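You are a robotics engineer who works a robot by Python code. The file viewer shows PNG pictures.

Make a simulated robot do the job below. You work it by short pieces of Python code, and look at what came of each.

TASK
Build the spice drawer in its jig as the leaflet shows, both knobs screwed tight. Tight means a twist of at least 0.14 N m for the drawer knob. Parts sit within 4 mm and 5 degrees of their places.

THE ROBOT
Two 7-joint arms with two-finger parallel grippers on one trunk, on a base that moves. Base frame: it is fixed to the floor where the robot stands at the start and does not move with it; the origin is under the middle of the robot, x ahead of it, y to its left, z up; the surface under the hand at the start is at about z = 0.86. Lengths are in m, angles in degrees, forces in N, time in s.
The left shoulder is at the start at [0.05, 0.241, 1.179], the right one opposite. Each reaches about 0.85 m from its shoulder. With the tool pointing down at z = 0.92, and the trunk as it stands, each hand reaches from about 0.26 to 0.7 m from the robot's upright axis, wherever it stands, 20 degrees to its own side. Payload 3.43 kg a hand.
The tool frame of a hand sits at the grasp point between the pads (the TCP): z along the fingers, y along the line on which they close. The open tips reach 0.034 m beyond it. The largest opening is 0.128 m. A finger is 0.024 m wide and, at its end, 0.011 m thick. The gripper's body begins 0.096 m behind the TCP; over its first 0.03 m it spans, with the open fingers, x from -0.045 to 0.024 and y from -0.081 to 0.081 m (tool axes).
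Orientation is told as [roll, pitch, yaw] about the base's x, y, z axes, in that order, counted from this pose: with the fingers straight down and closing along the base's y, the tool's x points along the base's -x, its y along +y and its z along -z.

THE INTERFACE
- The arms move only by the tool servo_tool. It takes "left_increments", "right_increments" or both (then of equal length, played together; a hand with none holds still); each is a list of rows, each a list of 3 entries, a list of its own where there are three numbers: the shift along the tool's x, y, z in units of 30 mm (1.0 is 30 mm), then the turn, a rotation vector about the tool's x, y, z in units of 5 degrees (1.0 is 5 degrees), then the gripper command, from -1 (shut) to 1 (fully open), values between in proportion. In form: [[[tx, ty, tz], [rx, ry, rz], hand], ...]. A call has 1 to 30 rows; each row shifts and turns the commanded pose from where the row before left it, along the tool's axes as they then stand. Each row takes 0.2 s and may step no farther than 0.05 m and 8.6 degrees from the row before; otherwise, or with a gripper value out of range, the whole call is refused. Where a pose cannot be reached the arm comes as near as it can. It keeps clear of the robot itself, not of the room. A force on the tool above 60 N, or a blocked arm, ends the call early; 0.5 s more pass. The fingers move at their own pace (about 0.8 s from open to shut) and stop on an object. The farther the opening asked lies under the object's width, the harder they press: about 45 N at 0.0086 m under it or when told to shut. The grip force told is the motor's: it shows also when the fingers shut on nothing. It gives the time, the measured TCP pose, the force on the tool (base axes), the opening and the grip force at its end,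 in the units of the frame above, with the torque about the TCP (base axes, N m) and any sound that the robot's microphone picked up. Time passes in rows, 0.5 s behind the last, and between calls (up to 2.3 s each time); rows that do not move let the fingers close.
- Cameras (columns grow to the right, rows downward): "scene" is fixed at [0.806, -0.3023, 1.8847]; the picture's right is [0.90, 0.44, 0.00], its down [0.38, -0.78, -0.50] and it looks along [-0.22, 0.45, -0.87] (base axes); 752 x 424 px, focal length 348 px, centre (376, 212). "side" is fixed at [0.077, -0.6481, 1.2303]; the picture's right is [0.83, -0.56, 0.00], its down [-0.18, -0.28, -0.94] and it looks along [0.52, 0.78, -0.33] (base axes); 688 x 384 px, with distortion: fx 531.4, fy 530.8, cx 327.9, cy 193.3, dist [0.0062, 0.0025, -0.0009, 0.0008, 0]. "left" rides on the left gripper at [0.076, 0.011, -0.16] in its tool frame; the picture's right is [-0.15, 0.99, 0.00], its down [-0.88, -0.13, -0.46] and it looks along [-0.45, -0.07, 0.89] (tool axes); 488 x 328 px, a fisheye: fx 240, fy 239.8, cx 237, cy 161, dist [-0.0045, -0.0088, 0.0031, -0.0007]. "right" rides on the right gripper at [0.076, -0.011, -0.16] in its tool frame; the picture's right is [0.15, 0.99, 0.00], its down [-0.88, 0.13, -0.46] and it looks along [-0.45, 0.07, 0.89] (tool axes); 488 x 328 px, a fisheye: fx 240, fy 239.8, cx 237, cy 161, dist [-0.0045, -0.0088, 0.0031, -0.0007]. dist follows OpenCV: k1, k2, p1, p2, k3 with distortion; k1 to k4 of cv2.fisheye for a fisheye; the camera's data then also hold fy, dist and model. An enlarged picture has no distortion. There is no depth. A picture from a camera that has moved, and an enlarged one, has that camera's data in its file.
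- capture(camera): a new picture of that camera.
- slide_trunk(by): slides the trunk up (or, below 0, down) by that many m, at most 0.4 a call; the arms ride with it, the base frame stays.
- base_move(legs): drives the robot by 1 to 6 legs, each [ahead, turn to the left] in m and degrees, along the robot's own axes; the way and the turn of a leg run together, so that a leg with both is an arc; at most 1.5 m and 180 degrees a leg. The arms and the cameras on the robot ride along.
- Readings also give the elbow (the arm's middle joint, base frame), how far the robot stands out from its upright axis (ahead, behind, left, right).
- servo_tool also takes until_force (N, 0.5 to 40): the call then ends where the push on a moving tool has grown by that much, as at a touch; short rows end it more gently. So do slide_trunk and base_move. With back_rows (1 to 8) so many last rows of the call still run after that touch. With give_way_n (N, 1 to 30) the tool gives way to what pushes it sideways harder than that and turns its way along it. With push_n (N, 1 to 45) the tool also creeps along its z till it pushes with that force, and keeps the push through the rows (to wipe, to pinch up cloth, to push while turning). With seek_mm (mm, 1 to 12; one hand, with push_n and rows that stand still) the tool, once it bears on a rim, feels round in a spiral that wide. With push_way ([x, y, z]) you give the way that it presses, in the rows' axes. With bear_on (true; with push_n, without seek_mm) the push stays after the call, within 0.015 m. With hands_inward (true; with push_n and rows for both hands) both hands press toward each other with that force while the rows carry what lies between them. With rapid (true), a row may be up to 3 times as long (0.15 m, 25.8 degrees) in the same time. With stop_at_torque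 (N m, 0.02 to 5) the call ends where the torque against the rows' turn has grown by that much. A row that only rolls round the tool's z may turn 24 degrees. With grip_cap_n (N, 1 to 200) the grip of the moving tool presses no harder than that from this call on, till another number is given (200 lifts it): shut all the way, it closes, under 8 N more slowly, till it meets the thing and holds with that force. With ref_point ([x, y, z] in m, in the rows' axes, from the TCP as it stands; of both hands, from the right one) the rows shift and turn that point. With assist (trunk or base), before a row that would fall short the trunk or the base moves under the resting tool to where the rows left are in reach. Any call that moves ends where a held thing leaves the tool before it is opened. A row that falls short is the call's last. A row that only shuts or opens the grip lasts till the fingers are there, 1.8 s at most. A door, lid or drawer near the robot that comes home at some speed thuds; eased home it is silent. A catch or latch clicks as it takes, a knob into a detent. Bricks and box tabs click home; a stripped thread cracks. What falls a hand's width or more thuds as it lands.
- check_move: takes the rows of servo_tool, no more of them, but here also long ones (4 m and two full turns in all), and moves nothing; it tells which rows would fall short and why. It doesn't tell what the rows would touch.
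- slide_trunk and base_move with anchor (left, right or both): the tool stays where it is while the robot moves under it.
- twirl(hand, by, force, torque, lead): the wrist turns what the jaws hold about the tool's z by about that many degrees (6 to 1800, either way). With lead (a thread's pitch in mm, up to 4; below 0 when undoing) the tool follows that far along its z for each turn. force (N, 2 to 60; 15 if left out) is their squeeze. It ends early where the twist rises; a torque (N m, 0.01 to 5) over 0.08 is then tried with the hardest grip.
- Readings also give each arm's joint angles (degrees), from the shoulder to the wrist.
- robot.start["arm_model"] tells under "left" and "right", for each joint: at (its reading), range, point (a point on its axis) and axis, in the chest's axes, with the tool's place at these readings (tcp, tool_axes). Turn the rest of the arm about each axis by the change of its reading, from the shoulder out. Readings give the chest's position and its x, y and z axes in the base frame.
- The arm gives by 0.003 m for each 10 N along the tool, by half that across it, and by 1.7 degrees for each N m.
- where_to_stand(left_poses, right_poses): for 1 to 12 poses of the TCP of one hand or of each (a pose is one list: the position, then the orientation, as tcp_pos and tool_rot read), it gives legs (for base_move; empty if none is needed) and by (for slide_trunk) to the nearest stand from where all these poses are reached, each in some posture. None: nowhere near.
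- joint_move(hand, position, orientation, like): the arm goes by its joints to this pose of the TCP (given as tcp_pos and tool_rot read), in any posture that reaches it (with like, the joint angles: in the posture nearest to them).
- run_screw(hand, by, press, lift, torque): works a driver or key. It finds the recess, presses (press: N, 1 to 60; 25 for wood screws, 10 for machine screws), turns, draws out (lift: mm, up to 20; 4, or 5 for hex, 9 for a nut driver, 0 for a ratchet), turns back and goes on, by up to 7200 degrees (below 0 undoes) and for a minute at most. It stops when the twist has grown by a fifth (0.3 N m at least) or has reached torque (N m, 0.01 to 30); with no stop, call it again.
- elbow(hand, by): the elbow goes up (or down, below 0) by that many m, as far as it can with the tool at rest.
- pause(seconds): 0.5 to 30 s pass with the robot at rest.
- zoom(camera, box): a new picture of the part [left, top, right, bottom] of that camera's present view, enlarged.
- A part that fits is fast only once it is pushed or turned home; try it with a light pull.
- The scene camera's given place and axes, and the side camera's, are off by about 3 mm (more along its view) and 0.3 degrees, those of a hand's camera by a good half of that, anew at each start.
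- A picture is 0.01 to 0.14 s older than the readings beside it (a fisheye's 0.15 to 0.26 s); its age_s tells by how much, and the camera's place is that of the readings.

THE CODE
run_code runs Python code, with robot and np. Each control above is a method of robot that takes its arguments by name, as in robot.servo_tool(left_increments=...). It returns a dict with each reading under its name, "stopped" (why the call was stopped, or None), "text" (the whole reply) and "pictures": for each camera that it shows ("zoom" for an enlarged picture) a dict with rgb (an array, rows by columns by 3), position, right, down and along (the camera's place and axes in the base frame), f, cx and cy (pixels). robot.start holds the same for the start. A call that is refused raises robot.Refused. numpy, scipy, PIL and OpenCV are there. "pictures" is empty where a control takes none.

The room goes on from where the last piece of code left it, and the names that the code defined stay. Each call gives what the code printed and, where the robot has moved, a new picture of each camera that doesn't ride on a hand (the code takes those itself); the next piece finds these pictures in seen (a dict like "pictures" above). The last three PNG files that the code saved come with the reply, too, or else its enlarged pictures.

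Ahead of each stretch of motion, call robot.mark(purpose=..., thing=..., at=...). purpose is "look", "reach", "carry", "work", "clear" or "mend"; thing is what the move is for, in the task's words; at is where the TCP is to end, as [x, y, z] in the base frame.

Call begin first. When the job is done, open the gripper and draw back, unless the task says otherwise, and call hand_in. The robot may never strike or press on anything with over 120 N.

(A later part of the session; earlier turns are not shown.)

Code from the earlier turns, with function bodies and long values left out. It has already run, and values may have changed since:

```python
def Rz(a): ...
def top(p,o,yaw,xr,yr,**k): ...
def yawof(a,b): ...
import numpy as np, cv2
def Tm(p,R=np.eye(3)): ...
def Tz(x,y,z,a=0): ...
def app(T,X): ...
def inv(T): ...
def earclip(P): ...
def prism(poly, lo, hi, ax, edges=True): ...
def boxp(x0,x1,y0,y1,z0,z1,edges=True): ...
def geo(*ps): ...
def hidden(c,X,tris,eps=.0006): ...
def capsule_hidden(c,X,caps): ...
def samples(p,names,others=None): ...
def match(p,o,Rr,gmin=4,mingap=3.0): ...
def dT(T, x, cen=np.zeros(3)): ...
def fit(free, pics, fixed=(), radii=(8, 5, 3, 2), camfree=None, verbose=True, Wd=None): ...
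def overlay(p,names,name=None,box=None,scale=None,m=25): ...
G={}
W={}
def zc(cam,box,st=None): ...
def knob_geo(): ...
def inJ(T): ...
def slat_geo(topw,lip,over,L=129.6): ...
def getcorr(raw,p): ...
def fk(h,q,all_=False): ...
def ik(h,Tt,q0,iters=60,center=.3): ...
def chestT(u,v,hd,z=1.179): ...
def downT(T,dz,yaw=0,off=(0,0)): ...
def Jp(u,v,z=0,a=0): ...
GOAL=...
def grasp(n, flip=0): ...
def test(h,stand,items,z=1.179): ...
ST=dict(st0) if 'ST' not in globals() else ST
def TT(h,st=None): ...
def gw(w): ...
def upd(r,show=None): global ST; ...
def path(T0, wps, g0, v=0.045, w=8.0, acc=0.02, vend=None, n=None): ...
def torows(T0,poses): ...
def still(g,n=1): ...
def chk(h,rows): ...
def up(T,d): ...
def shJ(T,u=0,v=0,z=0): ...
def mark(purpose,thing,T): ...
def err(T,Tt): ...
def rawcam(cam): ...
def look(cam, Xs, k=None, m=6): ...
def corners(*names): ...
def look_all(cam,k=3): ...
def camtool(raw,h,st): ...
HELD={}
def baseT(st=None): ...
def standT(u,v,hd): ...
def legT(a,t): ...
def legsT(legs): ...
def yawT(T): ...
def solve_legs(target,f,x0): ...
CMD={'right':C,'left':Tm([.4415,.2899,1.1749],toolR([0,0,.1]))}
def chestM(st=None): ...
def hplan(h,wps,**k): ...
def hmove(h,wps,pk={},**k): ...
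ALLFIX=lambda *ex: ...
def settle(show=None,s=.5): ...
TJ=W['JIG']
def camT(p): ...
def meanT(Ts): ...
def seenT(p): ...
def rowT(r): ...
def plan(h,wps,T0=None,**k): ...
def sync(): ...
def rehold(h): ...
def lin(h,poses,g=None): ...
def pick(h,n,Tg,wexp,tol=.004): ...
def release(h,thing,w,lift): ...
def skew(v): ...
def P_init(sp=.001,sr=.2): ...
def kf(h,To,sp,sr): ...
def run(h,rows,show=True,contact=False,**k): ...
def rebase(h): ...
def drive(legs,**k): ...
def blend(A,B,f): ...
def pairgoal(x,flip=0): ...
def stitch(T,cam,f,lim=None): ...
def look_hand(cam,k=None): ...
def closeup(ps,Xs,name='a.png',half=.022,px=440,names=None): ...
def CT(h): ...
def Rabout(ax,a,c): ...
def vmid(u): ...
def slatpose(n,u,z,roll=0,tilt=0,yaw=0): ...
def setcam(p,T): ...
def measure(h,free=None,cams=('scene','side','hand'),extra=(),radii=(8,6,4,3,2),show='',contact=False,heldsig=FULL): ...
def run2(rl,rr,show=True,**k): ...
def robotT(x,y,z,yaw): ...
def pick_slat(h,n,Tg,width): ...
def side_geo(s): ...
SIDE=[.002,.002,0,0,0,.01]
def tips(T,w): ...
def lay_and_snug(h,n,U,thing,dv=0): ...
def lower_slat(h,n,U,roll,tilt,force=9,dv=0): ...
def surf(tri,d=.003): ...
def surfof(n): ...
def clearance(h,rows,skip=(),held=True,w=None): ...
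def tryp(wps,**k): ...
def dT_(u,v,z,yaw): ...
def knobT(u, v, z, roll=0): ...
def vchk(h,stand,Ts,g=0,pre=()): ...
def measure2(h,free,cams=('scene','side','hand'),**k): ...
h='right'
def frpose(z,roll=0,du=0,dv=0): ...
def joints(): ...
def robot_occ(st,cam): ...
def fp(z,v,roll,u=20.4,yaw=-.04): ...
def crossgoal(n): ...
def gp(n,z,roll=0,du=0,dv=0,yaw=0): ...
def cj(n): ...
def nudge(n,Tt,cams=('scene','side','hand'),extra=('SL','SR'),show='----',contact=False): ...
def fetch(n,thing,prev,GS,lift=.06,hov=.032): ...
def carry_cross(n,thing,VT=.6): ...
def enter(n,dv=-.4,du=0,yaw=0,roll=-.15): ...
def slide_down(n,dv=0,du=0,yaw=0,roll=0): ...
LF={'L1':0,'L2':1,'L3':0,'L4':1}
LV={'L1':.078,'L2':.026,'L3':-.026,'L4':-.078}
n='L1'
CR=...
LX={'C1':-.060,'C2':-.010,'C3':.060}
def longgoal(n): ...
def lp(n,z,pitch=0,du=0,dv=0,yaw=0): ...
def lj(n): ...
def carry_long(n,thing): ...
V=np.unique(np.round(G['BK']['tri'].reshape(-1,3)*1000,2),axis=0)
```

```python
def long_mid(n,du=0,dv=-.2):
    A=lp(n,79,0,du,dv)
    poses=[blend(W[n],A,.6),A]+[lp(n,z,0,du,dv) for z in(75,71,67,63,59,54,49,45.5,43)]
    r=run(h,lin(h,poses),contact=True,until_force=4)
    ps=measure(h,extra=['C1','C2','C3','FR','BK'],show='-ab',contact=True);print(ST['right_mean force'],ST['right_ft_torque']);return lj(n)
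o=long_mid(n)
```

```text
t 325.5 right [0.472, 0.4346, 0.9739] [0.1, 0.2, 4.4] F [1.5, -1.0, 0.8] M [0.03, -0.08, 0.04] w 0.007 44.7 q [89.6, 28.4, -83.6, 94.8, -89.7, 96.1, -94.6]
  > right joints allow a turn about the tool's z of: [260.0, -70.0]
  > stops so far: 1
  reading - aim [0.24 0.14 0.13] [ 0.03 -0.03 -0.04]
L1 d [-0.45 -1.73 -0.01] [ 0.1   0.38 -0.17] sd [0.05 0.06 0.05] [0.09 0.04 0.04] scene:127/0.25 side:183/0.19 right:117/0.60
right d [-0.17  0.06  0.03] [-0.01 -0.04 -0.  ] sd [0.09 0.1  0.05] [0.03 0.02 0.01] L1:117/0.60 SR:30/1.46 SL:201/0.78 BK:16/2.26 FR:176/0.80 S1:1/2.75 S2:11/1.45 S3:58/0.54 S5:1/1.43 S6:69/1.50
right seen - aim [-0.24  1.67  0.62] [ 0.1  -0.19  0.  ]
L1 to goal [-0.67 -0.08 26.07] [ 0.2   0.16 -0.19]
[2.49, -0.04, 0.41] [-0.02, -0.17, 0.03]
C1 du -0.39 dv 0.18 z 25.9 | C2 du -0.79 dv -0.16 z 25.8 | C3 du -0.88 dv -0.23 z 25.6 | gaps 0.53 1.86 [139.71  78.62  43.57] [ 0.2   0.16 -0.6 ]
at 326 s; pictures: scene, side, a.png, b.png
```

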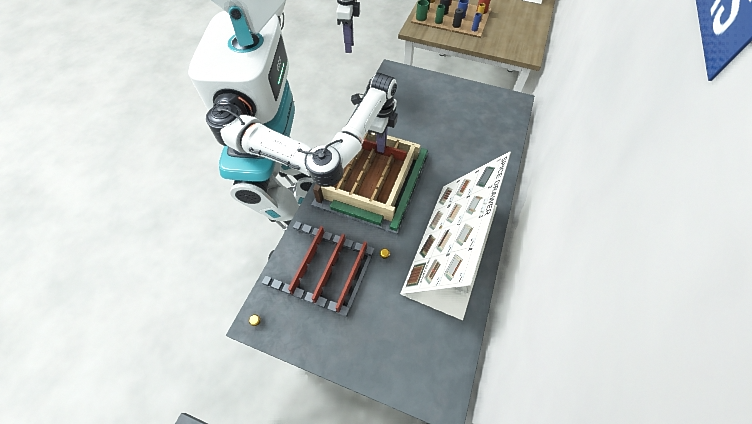

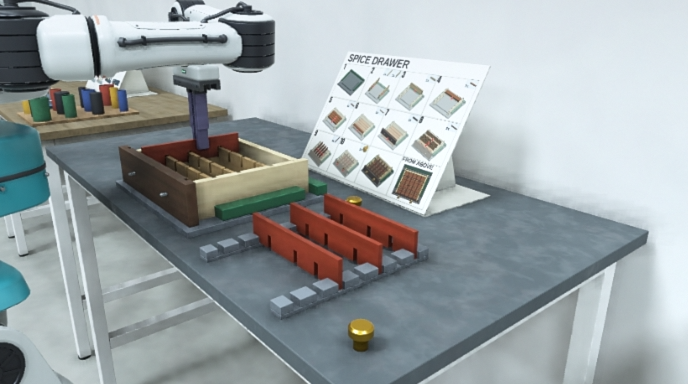

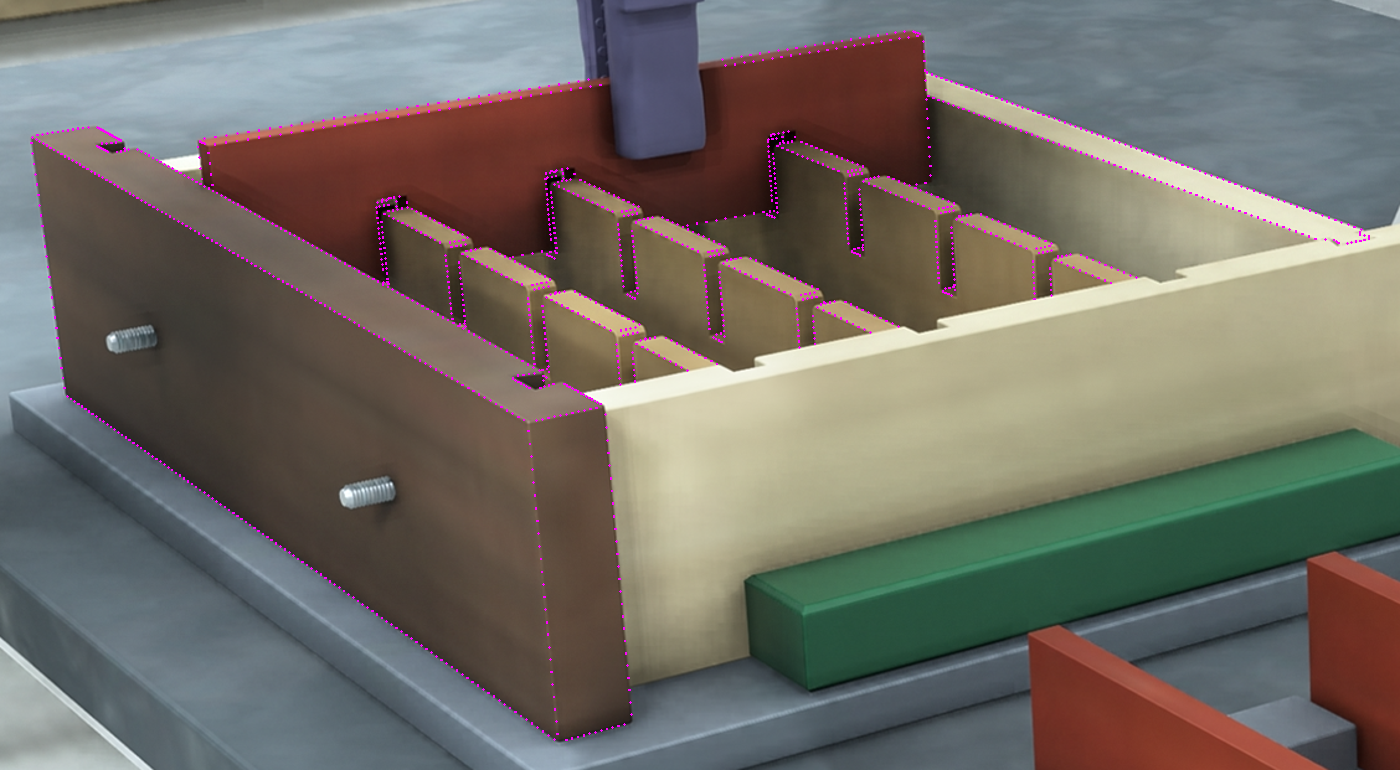

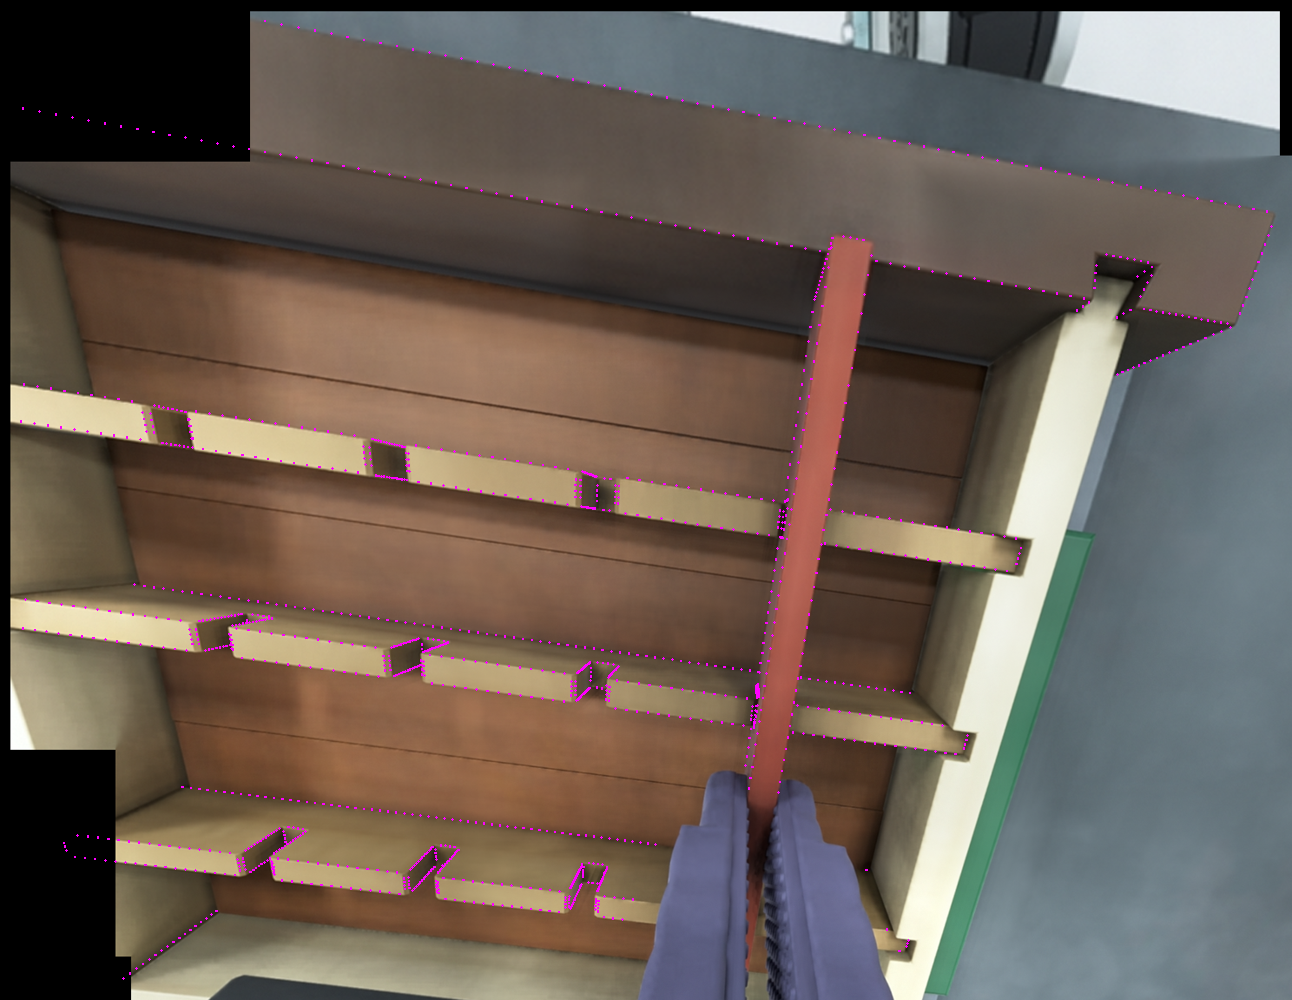

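```python
def long_down(n,du=0,dv=0,yaw=0,force=5):
    A=lp(n,42.3,0,du,dv,yaw)
    poses=[A]+[lp(n,z,0,du,dv,yaw) for z in(41,39.5,38,35,31,27,23,20.5,18.8,17.3,15.8,14.3)]
    r=run(h,lin(h,poses),contact=True,until_force=force);print(inJ(W[n]))
    ps=measure(h,extra=['C1','C2','C3','FR','BK'],show='-ab',contact=True);print(ST['right_mean force'],ST['right_ft_torque']);return lj(n)
o=long_down(n,du=.55,dv=0,yaw=-.05)
```

```text
t 327.6 right [0.4732, 0.4348, 0.97] [0.0, 0.3, 4.5] F [-0.9, 0.0, -0.1] M [0.01, -0.01, 0.02] w 0.007 44.5 q [89.2, 28.3, -83.9, 94.4, -90.1, 95.7, -95.1]
STOPPED stopped in row 6 (right hand): the force on the tool changed by as much as was asked; the commanded pose now lies on the row's line, as far along as the tool got
  > right joints allow a turn about the tool's z of: [260.0, -70.0]
  > stops so far: 1
  > stopped in row 6 (right hand): the force on the tool changed by as much as was asked; the commanded pose now lies on the row's line, as far along as the tool got
  reading - aim [ 0.39 -0.1   0.  ] [ 0.13  0.23 -0.08]
(array([140.94,  78.7 ,  39.74]), array([-0.  ,  0.  , -0.46]))
L1 d [ 0.58 -1.73 -0.61] [-0.12  0.4   0.05] sd [0.09 0.07 0.06] [0.09 0.05 0.04] scene:115/0.29 side:105/0.29 right:114/0.81
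right d [-0.12  0.02 -0.04] [ 0.   -0.03 -0.01] sd [0.09 0.09 0.04] [0.03 0.02 0.01] L1:114/0.81 SR:15/1.57 SL:210/0.74 BK:14/0.56 FR:95/1.63 S1:15/1.98 S2:10/0.81 S3:56/0.84 S5:2/2.03 S6:28/1.85
right seen - aim [-0.61  1.86  0.33] [ 0.15 -0.23 -0.13]
L1 to goal [ 0.59  0.34 21.82] [ 0.04  0.16 -0.14]
[-0.67, -0.76, -1.05] [-0.03, -0.01, 0.0]
C1 du 0.85 dv 0.56 z 21.6 | C2 du 0.44 dv 0.27 z 21.6 | C3 du 0.38 dv 0.24 z 21.3 | gaps 1.79 0.59 [140.97  79.05  39.32] [ 0.04  0.16 -0.55]
at 328 s; pictures: scene, side, a.png, b.png
```

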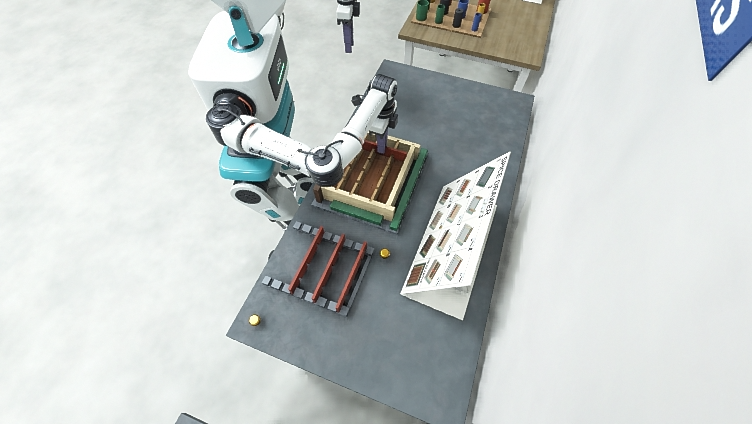

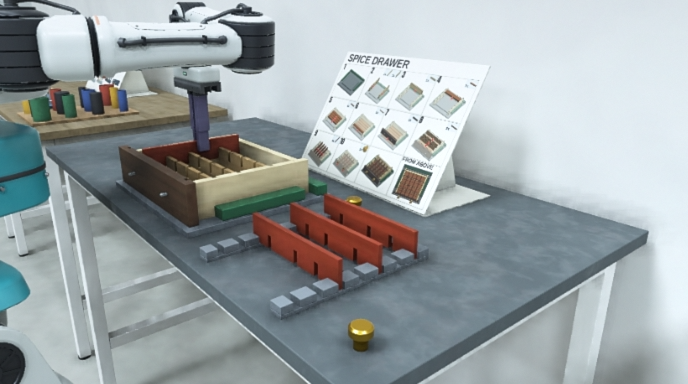

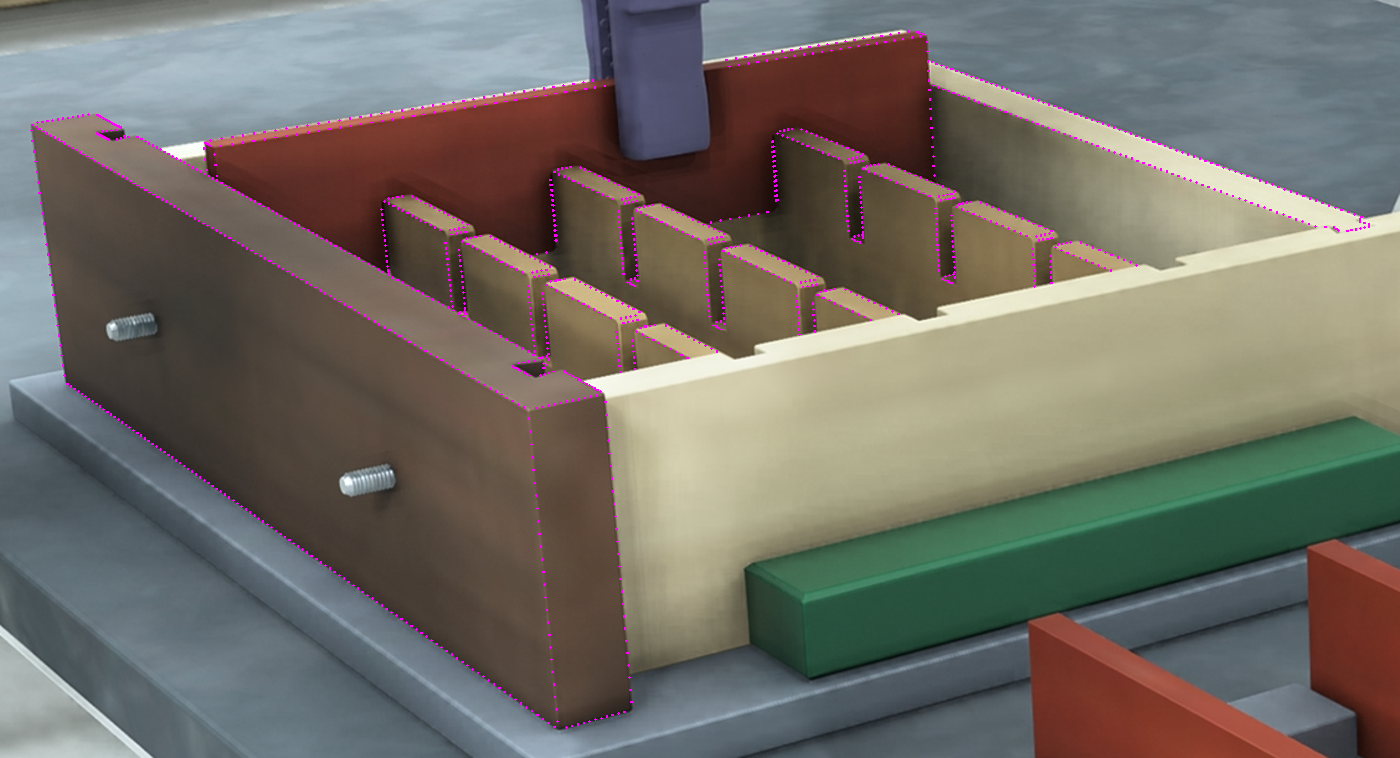

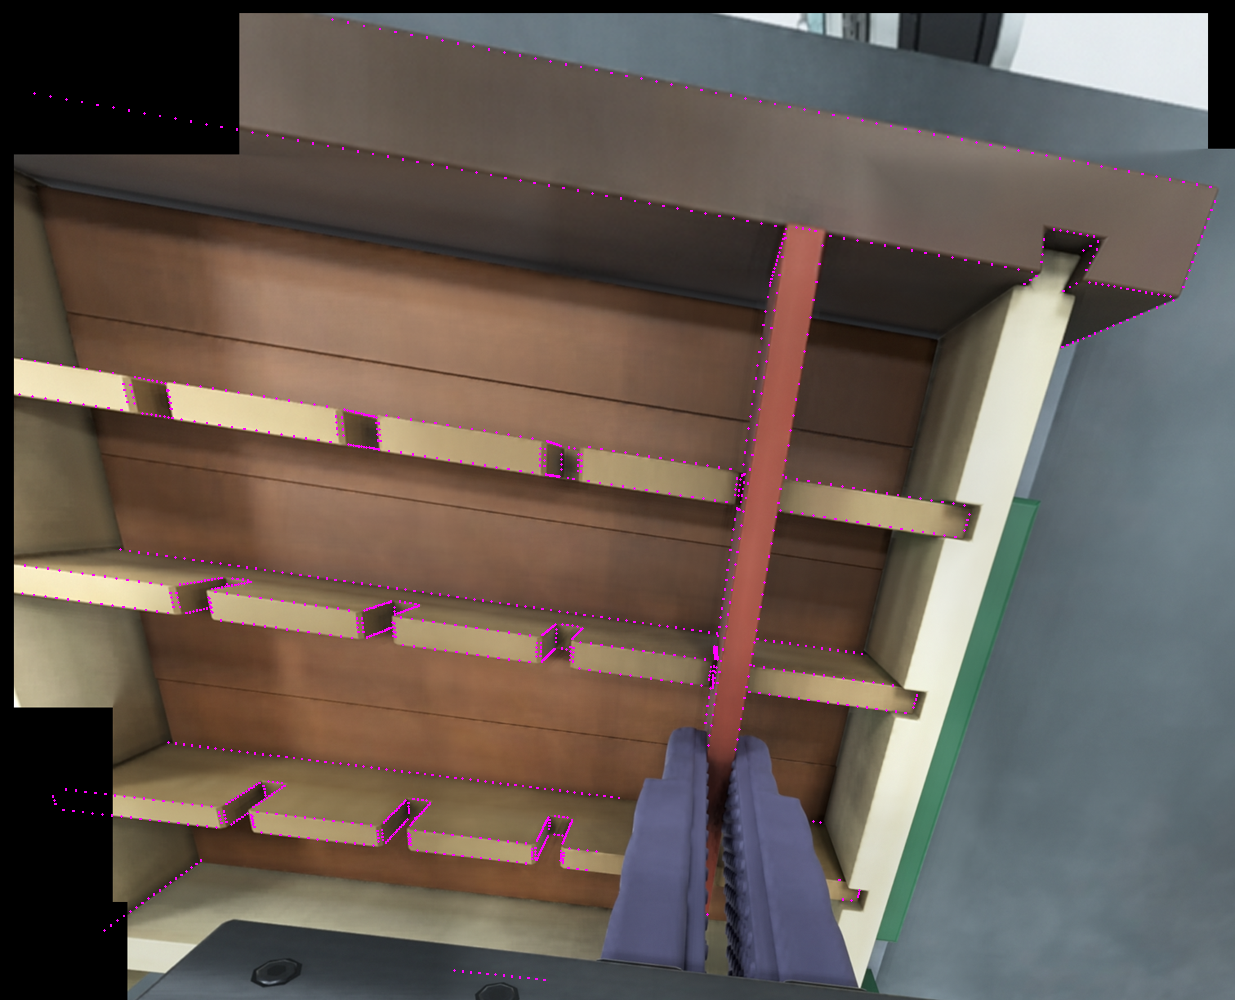

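```python
def long_on(n,du=0,dv=0,yaw=0,force=5):
    z0=inJ(W[n])[0][2]
    poses=[blend(W[n],lp(n,z0,0,du,dv,yaw),.6),lp(n,z0-.2,0,du,dv,yaw),lp(n,z0-.7,0,du,dv,yaw),lp(n,z0-1.6,0,du,dv,yaw)]+[lp(n,z,0,du,dv,yaw) for z in(35.5,32,28,24,21,18.8,17.3,15.8,14.3)]
    r=run(h,lin(h,poses),contact=True,until_force=force);print(inJ(W[n]))
    ps=measure(h,extra=['C1','C2','C3','FR','BK'],show='-ab',contact=True);print(ST['right_mean force'],ST['right_ft_torque']);return lj(n)
o=long_on(n,du=-.15,dv=-.15,yaw=0)
```

```text
t 331.4 right [0.472, 0.4341, 0.9489] [-0.4, -0.1, 5.0] F [-0.3, 0.4, 0.5] M [0.0, 0.01, 0.03] w 0.007 44.5 q [87.3, 28.3, -85.2, 94.7, -92.1, 94.1, -95.4]
STOPPED stopped in row 13 (right hand): the force on the tool changed by as much as was asked; the commanded pose now lies on the row's line, as far along as the tool got
  > right joints allow a turn about the tool's z of: [270.0, -70.0]
  > stops so far: 1
  > stopped in row 13 (right hand): the force on the tool changed by as much as was asked; the commanded pose now lies on the row's line, as far along as the tool got
  reading - aim [ 0.03 -0.28  0.  ] [-0.24 -0.01  0.28]
(array([140.24,  78.55,  18.16]), array([ 0.  ,  0.  , -0.41]))
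L1 d [ 0.25 -1.89 -0.02] [-0.04  0.32  0.01] sd [0.06 0.08 0.06] [0.09 0.06 0.05] scene:98/0.41 side:96/0.31 right:103/0.65
right d [ 0.24 -0.19  0.01] [0.06 0.03 0.  ] sd [0.08 0.08 0.04] [0.02 0.02 0.01] L1:103/0.65 SR:7/1.64 SL:174/1.69 BK:2/2.83 FR:132/1.07 S2:9/2.55 S3:57/1.30 S6:52/1.07 C1:189/1.72 C2:342/0.7
right seen - aim [-0.01  2.08 -0.28] [-0.24 -0.36  0.25]
L1 to goal [ 0.23 -0.41  0.25] [-0.23  0.02  0.27]
[-0.2, -0.49, 0.24] [0.01, -0.02, 0.04]
C1 du 0.39 dv -0.61 z -0.1 | C2 du -0.03 dv -0.55 z -0.0 | C3 du 0.02 dv -0.08 z -0.1 | gaps 1.43 0.95 [140.62  78.3   17.75] [-0.23  0.02 -0.14]
at 332 s; pictures: scene, side, a.png, b.png
```

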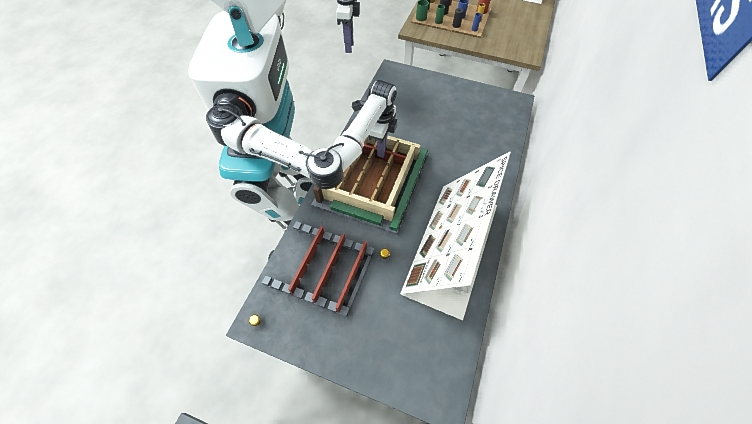

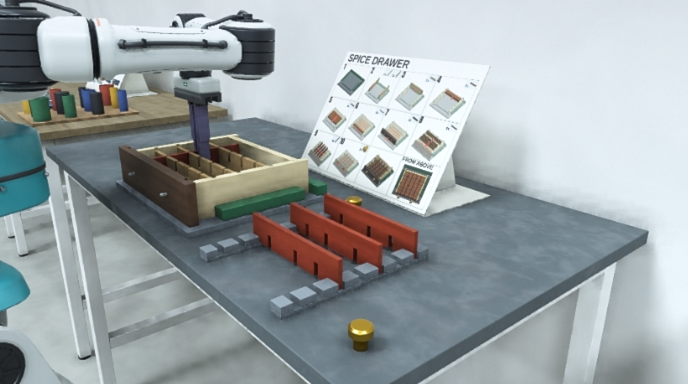

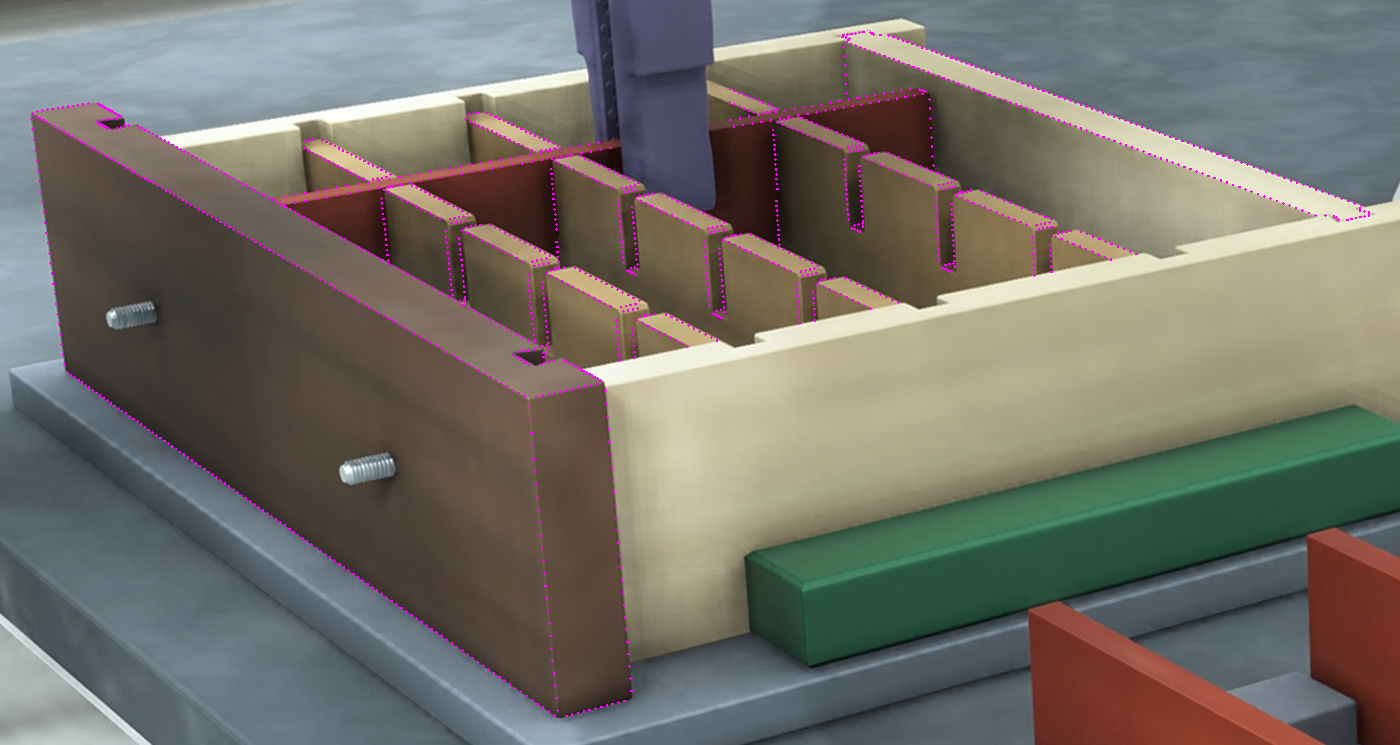

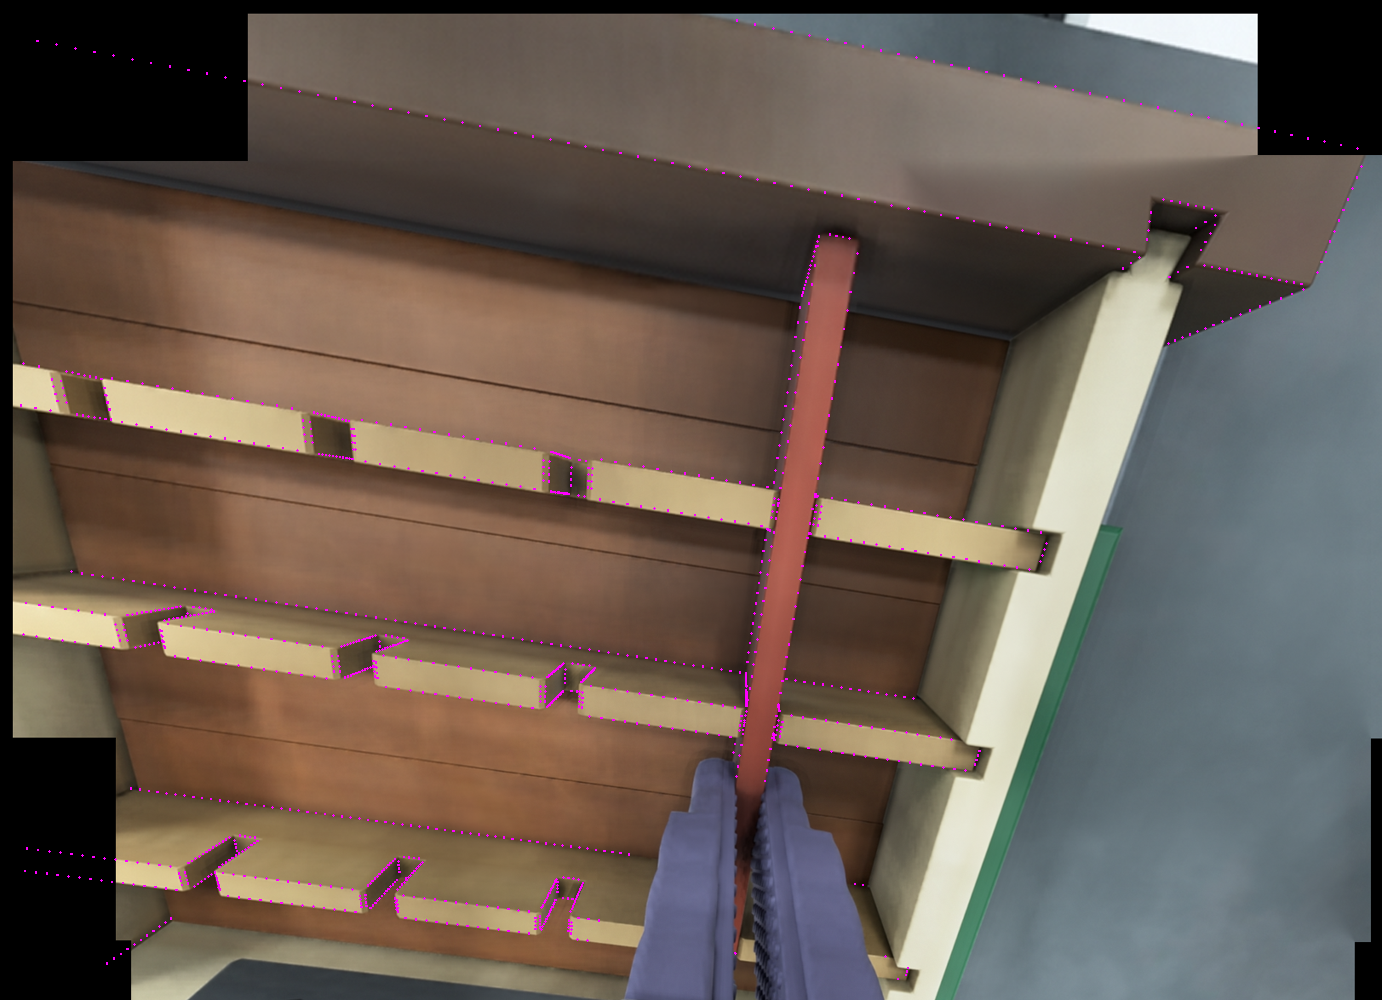

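```python
def regrid(ns,cams=('scene','side','left')):
    fr={'C1':CR,'C2':CR,'C3':CR,'FR':SIDE};fr.update({k:[.001,.001,.0003,.01,0,.004] for k in ns})
    ps=measure(h,free=fr,cams=cams,extra=['BK','SL','SR'],show='c'+'-'*(len(cams)-1))
    for k in fr: print(k,*inJ(W[k]))
    return ps
n='L2';print(inJ(W[n]@grasp(n,LF[n])))
if fetch(n,'second long divider','first long divider',grasp(n,LF[n]),lift=.065):
    print(err(CMD[h],W[n]@grasp(n,LF[n])));ps=regrid(['L1'])
```

```text
(array([  83.85, -350.4 ,   53.59]), array([180.  ,   0.  ,  89.99]))
16 rows: every row is in reach
  clear: finger-L1 4@1, finger-L2 13@16, finger-C2 14@1, finger-C3 24@1, finger-SL 28@1, finger-S2 29@1, finger-S1 29@1
t 336.3 right [0.4362, 0.0026, 0.9563] [-0.2, 0.1, -84.9] F [-0.5, -0.2, 0.2] M [0.0, -0.02, 0.01] w 0.0196 0.0 q [88.2, 108.5, -85.5, 122.3, -87.9, 92.2, -57.9]
  > right joints allow a turn about the tool's z of: [230.0, -110.0]
  > stops so far: 1
  reading - aim [ 2.18  0.45 -0.83] [0.1  0.2  0.02]
L2 d [ 0.01 -0.01  0.01] [ 0.03 -0.02  0.  ] sd [0.04 0.04 0.04] [0.03 0.07 0.02] scene:201/0.38 side:289/0.37 right:105/0.30
right d [-0.02 -0.01  0.02] [ 0.   -0.01  0.01] sd [0.15 0.13 0.1 ] [0.03 0.03 0.02] L2:105/0.30 L3:197/0.20 L4:263/0.28 JIG:200/1.13
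right seen - aim [ 1.6   0.03 -0.22] [0.07 0.25 0.04]
L2 to goal [ -56.64 -396.41  -23.2 ] [-0.   -0.04 89.99]
(array([  83.86, -370.41,   -6.1 ]), array([-0.03, -0.03, 89.99]))
(array([ 0.29,  0.05, 31.31]), array([-0.02,  0.04,  0.01]))
C1 d [ 0.55 -1.07  0.01] [0.   0.04 0.03] sd [0.11 0.08 0.03] [0.   0.15 0.02] scene:308/0.36 side:241/0.36 left:18/0.14
C2 d [ 0.44 -0.91  0.04] [ 0.   -0.18  0.05] sd [0.12 0.08 0.03] [0.   0.16 0.02] scene:243/0.36 side:254/0.39 left:36/0.24
C3 d [ 0.34 -0.31  0.02] [ 0.   -0.32  0.01] sd [0.11 0.1  0.04] [0.   0.15 0.03] scene:166/0.39 side:250/0.38 left:16/0.30
FR d [-0.   -0.04  0.  ] [0. 0. 0.] sd [0.03 0.06 0.  ] [0.   0.   0.01] scene:308/0.38 side:464/0.44 left:132/0.46
L1 d [ 0.07 -0.39  0.05] [0.22 0.   0.04] sd [0.09 0.12 0.06] [0.17 0.   0.06] scene:165/0.16 side:128/0.27 left:49/0.16
left d [0.83 0.11 0.15] [ 0.    0.09 -0.03] sd [0.42 0.37 0.33] [0.04 0.05 0.04] C1:18/0.14 C2:36/0.24 C3:16/0.30 FR:132/0.46 L1:49/0.16 SL:108/0.31 JIG:409/0.87
left seen - aim [-0.08 -0.43  0.31] [ 0.09 -0.09 -0.02]
C1 to goal [ 0.3  -0.96  0.39] [-0.02 -0.23  0.04]
C2 to goal [ 0.38 -0.68  0.36] [-0.04 -0.5  -0.03]
C3 to goal [0.49 0.06 0.33] [-0.03 -0.32  0.02]
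FR to goal [0.46 0.53 0.  ] [ 0.    0.   -0.01]
L1 to goal [ 0.26 -0.8   0.3 ] [-0.02  0.    0.3 ]
C1 [80.6  -0.06 17.89] [-0.02 -0.23 -0.03]
C2 [130.86  -0.08  17.86] [-0.04 -0.5  -0.06]
C3 [200.87  -0.11  17.83] [-0.03 -0.32 -0.02]
FR [20.94  0.3   0.1 ] [ 0.    0.   -0.03]
L1 [140.65  77.9   17.8 ] [-0.02  0.   -0.11]
at 337 s; pictures: scene, side, a.png, b.png, c.png
```

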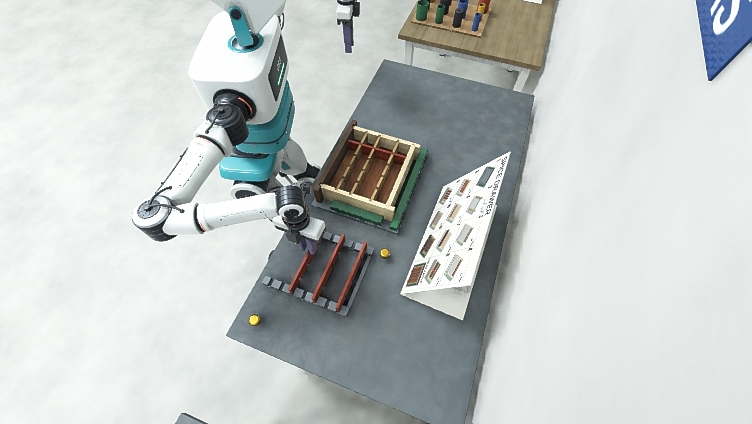

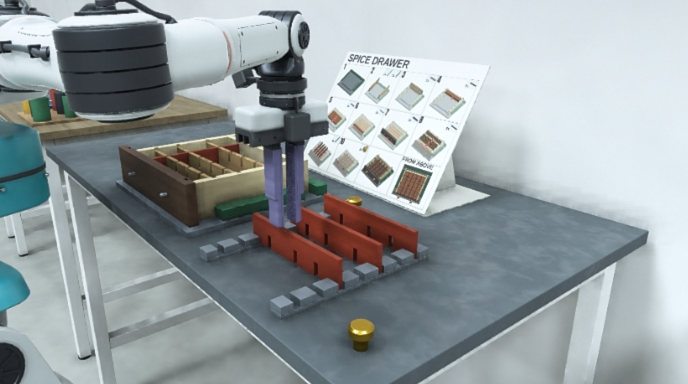

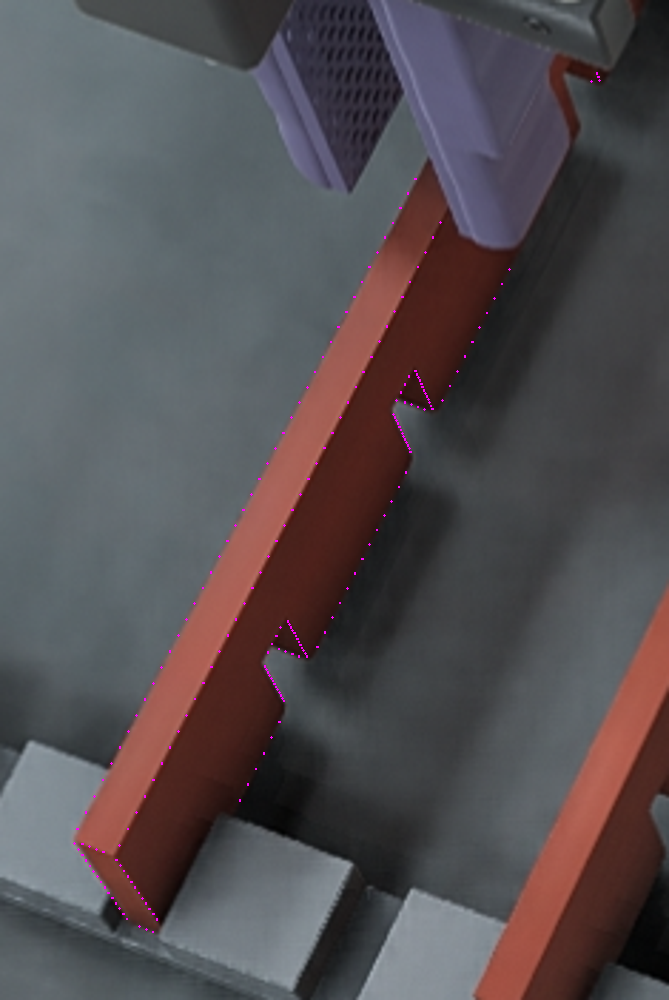

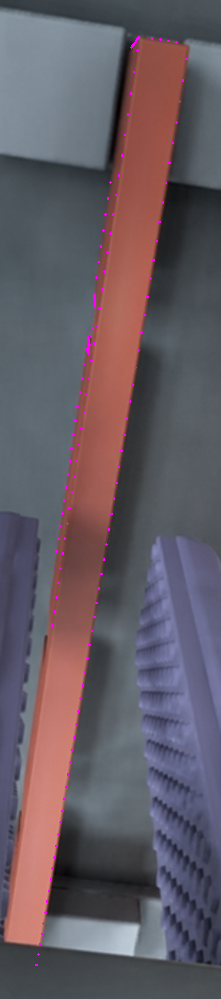

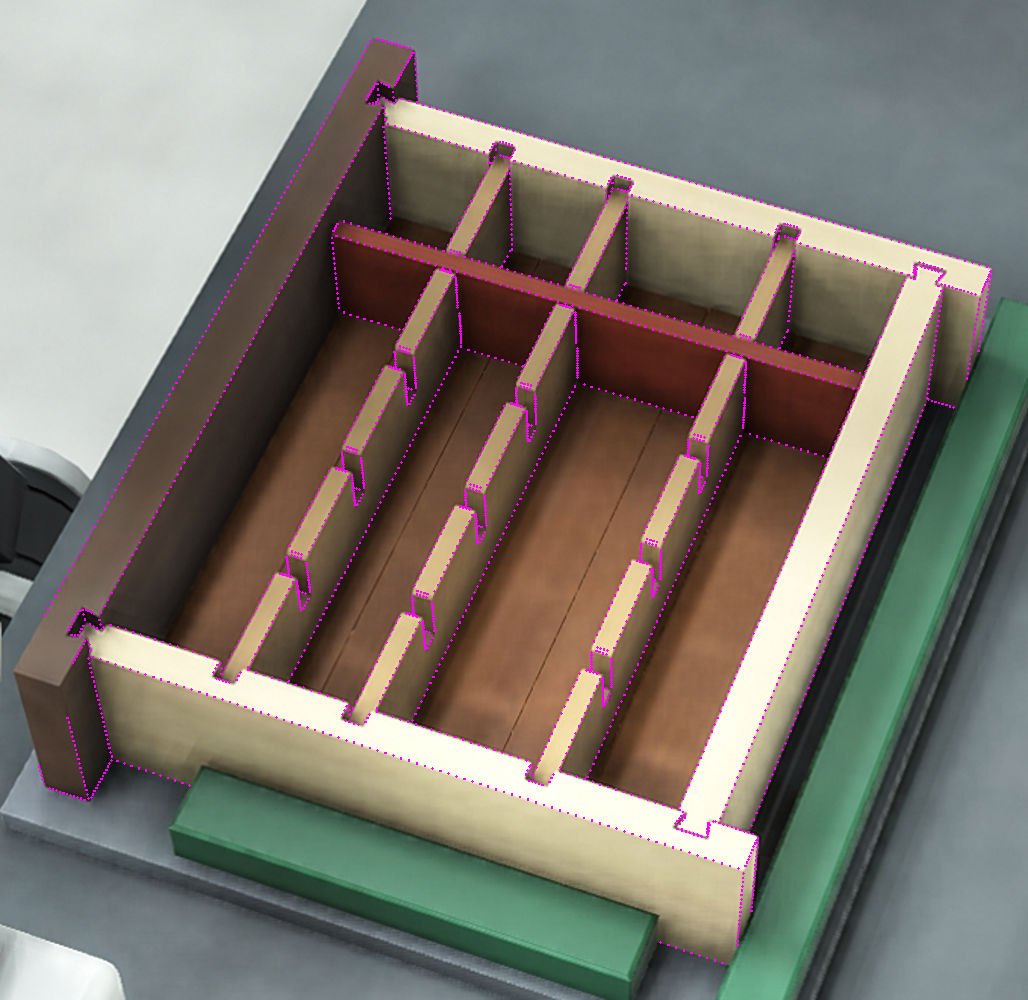

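```python
ps=carry_long(n,'second long divider')
```

```text
t 338.7 right [0.4353, 0.0018, 0.9253] [0.2, 0.1, -84.9] F [0.2, -0.1, -1.4] M [0.01, 0.01, 0.02] w 0.0065 44.8 q [85.3, 108.8, -89.6, 122.7, -90.8, 85.5, -57.9]
  > right joints allow a turn about the tool's z of: [230.0, -110.0]
  > stops so far: 1
  reading - aim [ 1.23 -0.23  0.15] [ 0.07 -0.17  0.02]
grip 0.0065 True
17 rows: every row is in reach
  clear: part-RACK 0@1, part-FR 7@17, part-TABLE 10@1, part-BK 15@17, part-C2 21@17, part-C3 21@17, part-C1 21@17
t 342.5 right [0.477, 0.3836, 1.0164] [-0.1, 0.3, -175.0] F [-0.8, 0.2, -1.1] M [0.03, 0.01, -0.01] w 0.0065 44.9 q [93.0, 37.0, -80.4, 100.9, -85.7, 100.5, 82.8]
  > right joints allow a turn about the tool's z of: [90.0, -250.0]
  > stops so far: 1
  reading - aim [-0.08  0.05  1.13] [ 0.11 -0.3  -0.08]
L2 d [-0.47  0.25  0.34] [-0.01  0.24  0.09] sd [0.03 0.08 0.04] [0.11 0.03 0.04] scene:186/0.54 side:355/0.27 right:66/0.35
right d [ 0.02 -0.08 -0.01] [0.01 0.   0.  ] sd [0.09 0.09 0.04] [0.02 0.02 0.01] L2:66/0.35 SR:243/0.47 SL:283/0.60 BK:201/0.89 FR:13/0.49 S1:13/2.27 S2:15/0.53 S3:19/0.73 S4:2/1.45 S5:2/2.56
right seen - aim [-1.26  0.57  1.24] [ 0.12 -0.18 -0.03]
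L2 to goal [-1.55  1.01 68.02] [0.13 0.05 0.06]
C1 du -1.28 dv 0.93 z 67.7 | C2 du -1.24 dv 0.95 z 67.7 | C3 du -1.45 dv 1.06 z 67.7 | gaps -0.09 2.51 [139.06  26.94  85.52] [0.13 0.05 0.04]
at 343 s; pictures: scene, side, a.png, c.png, b.png
```

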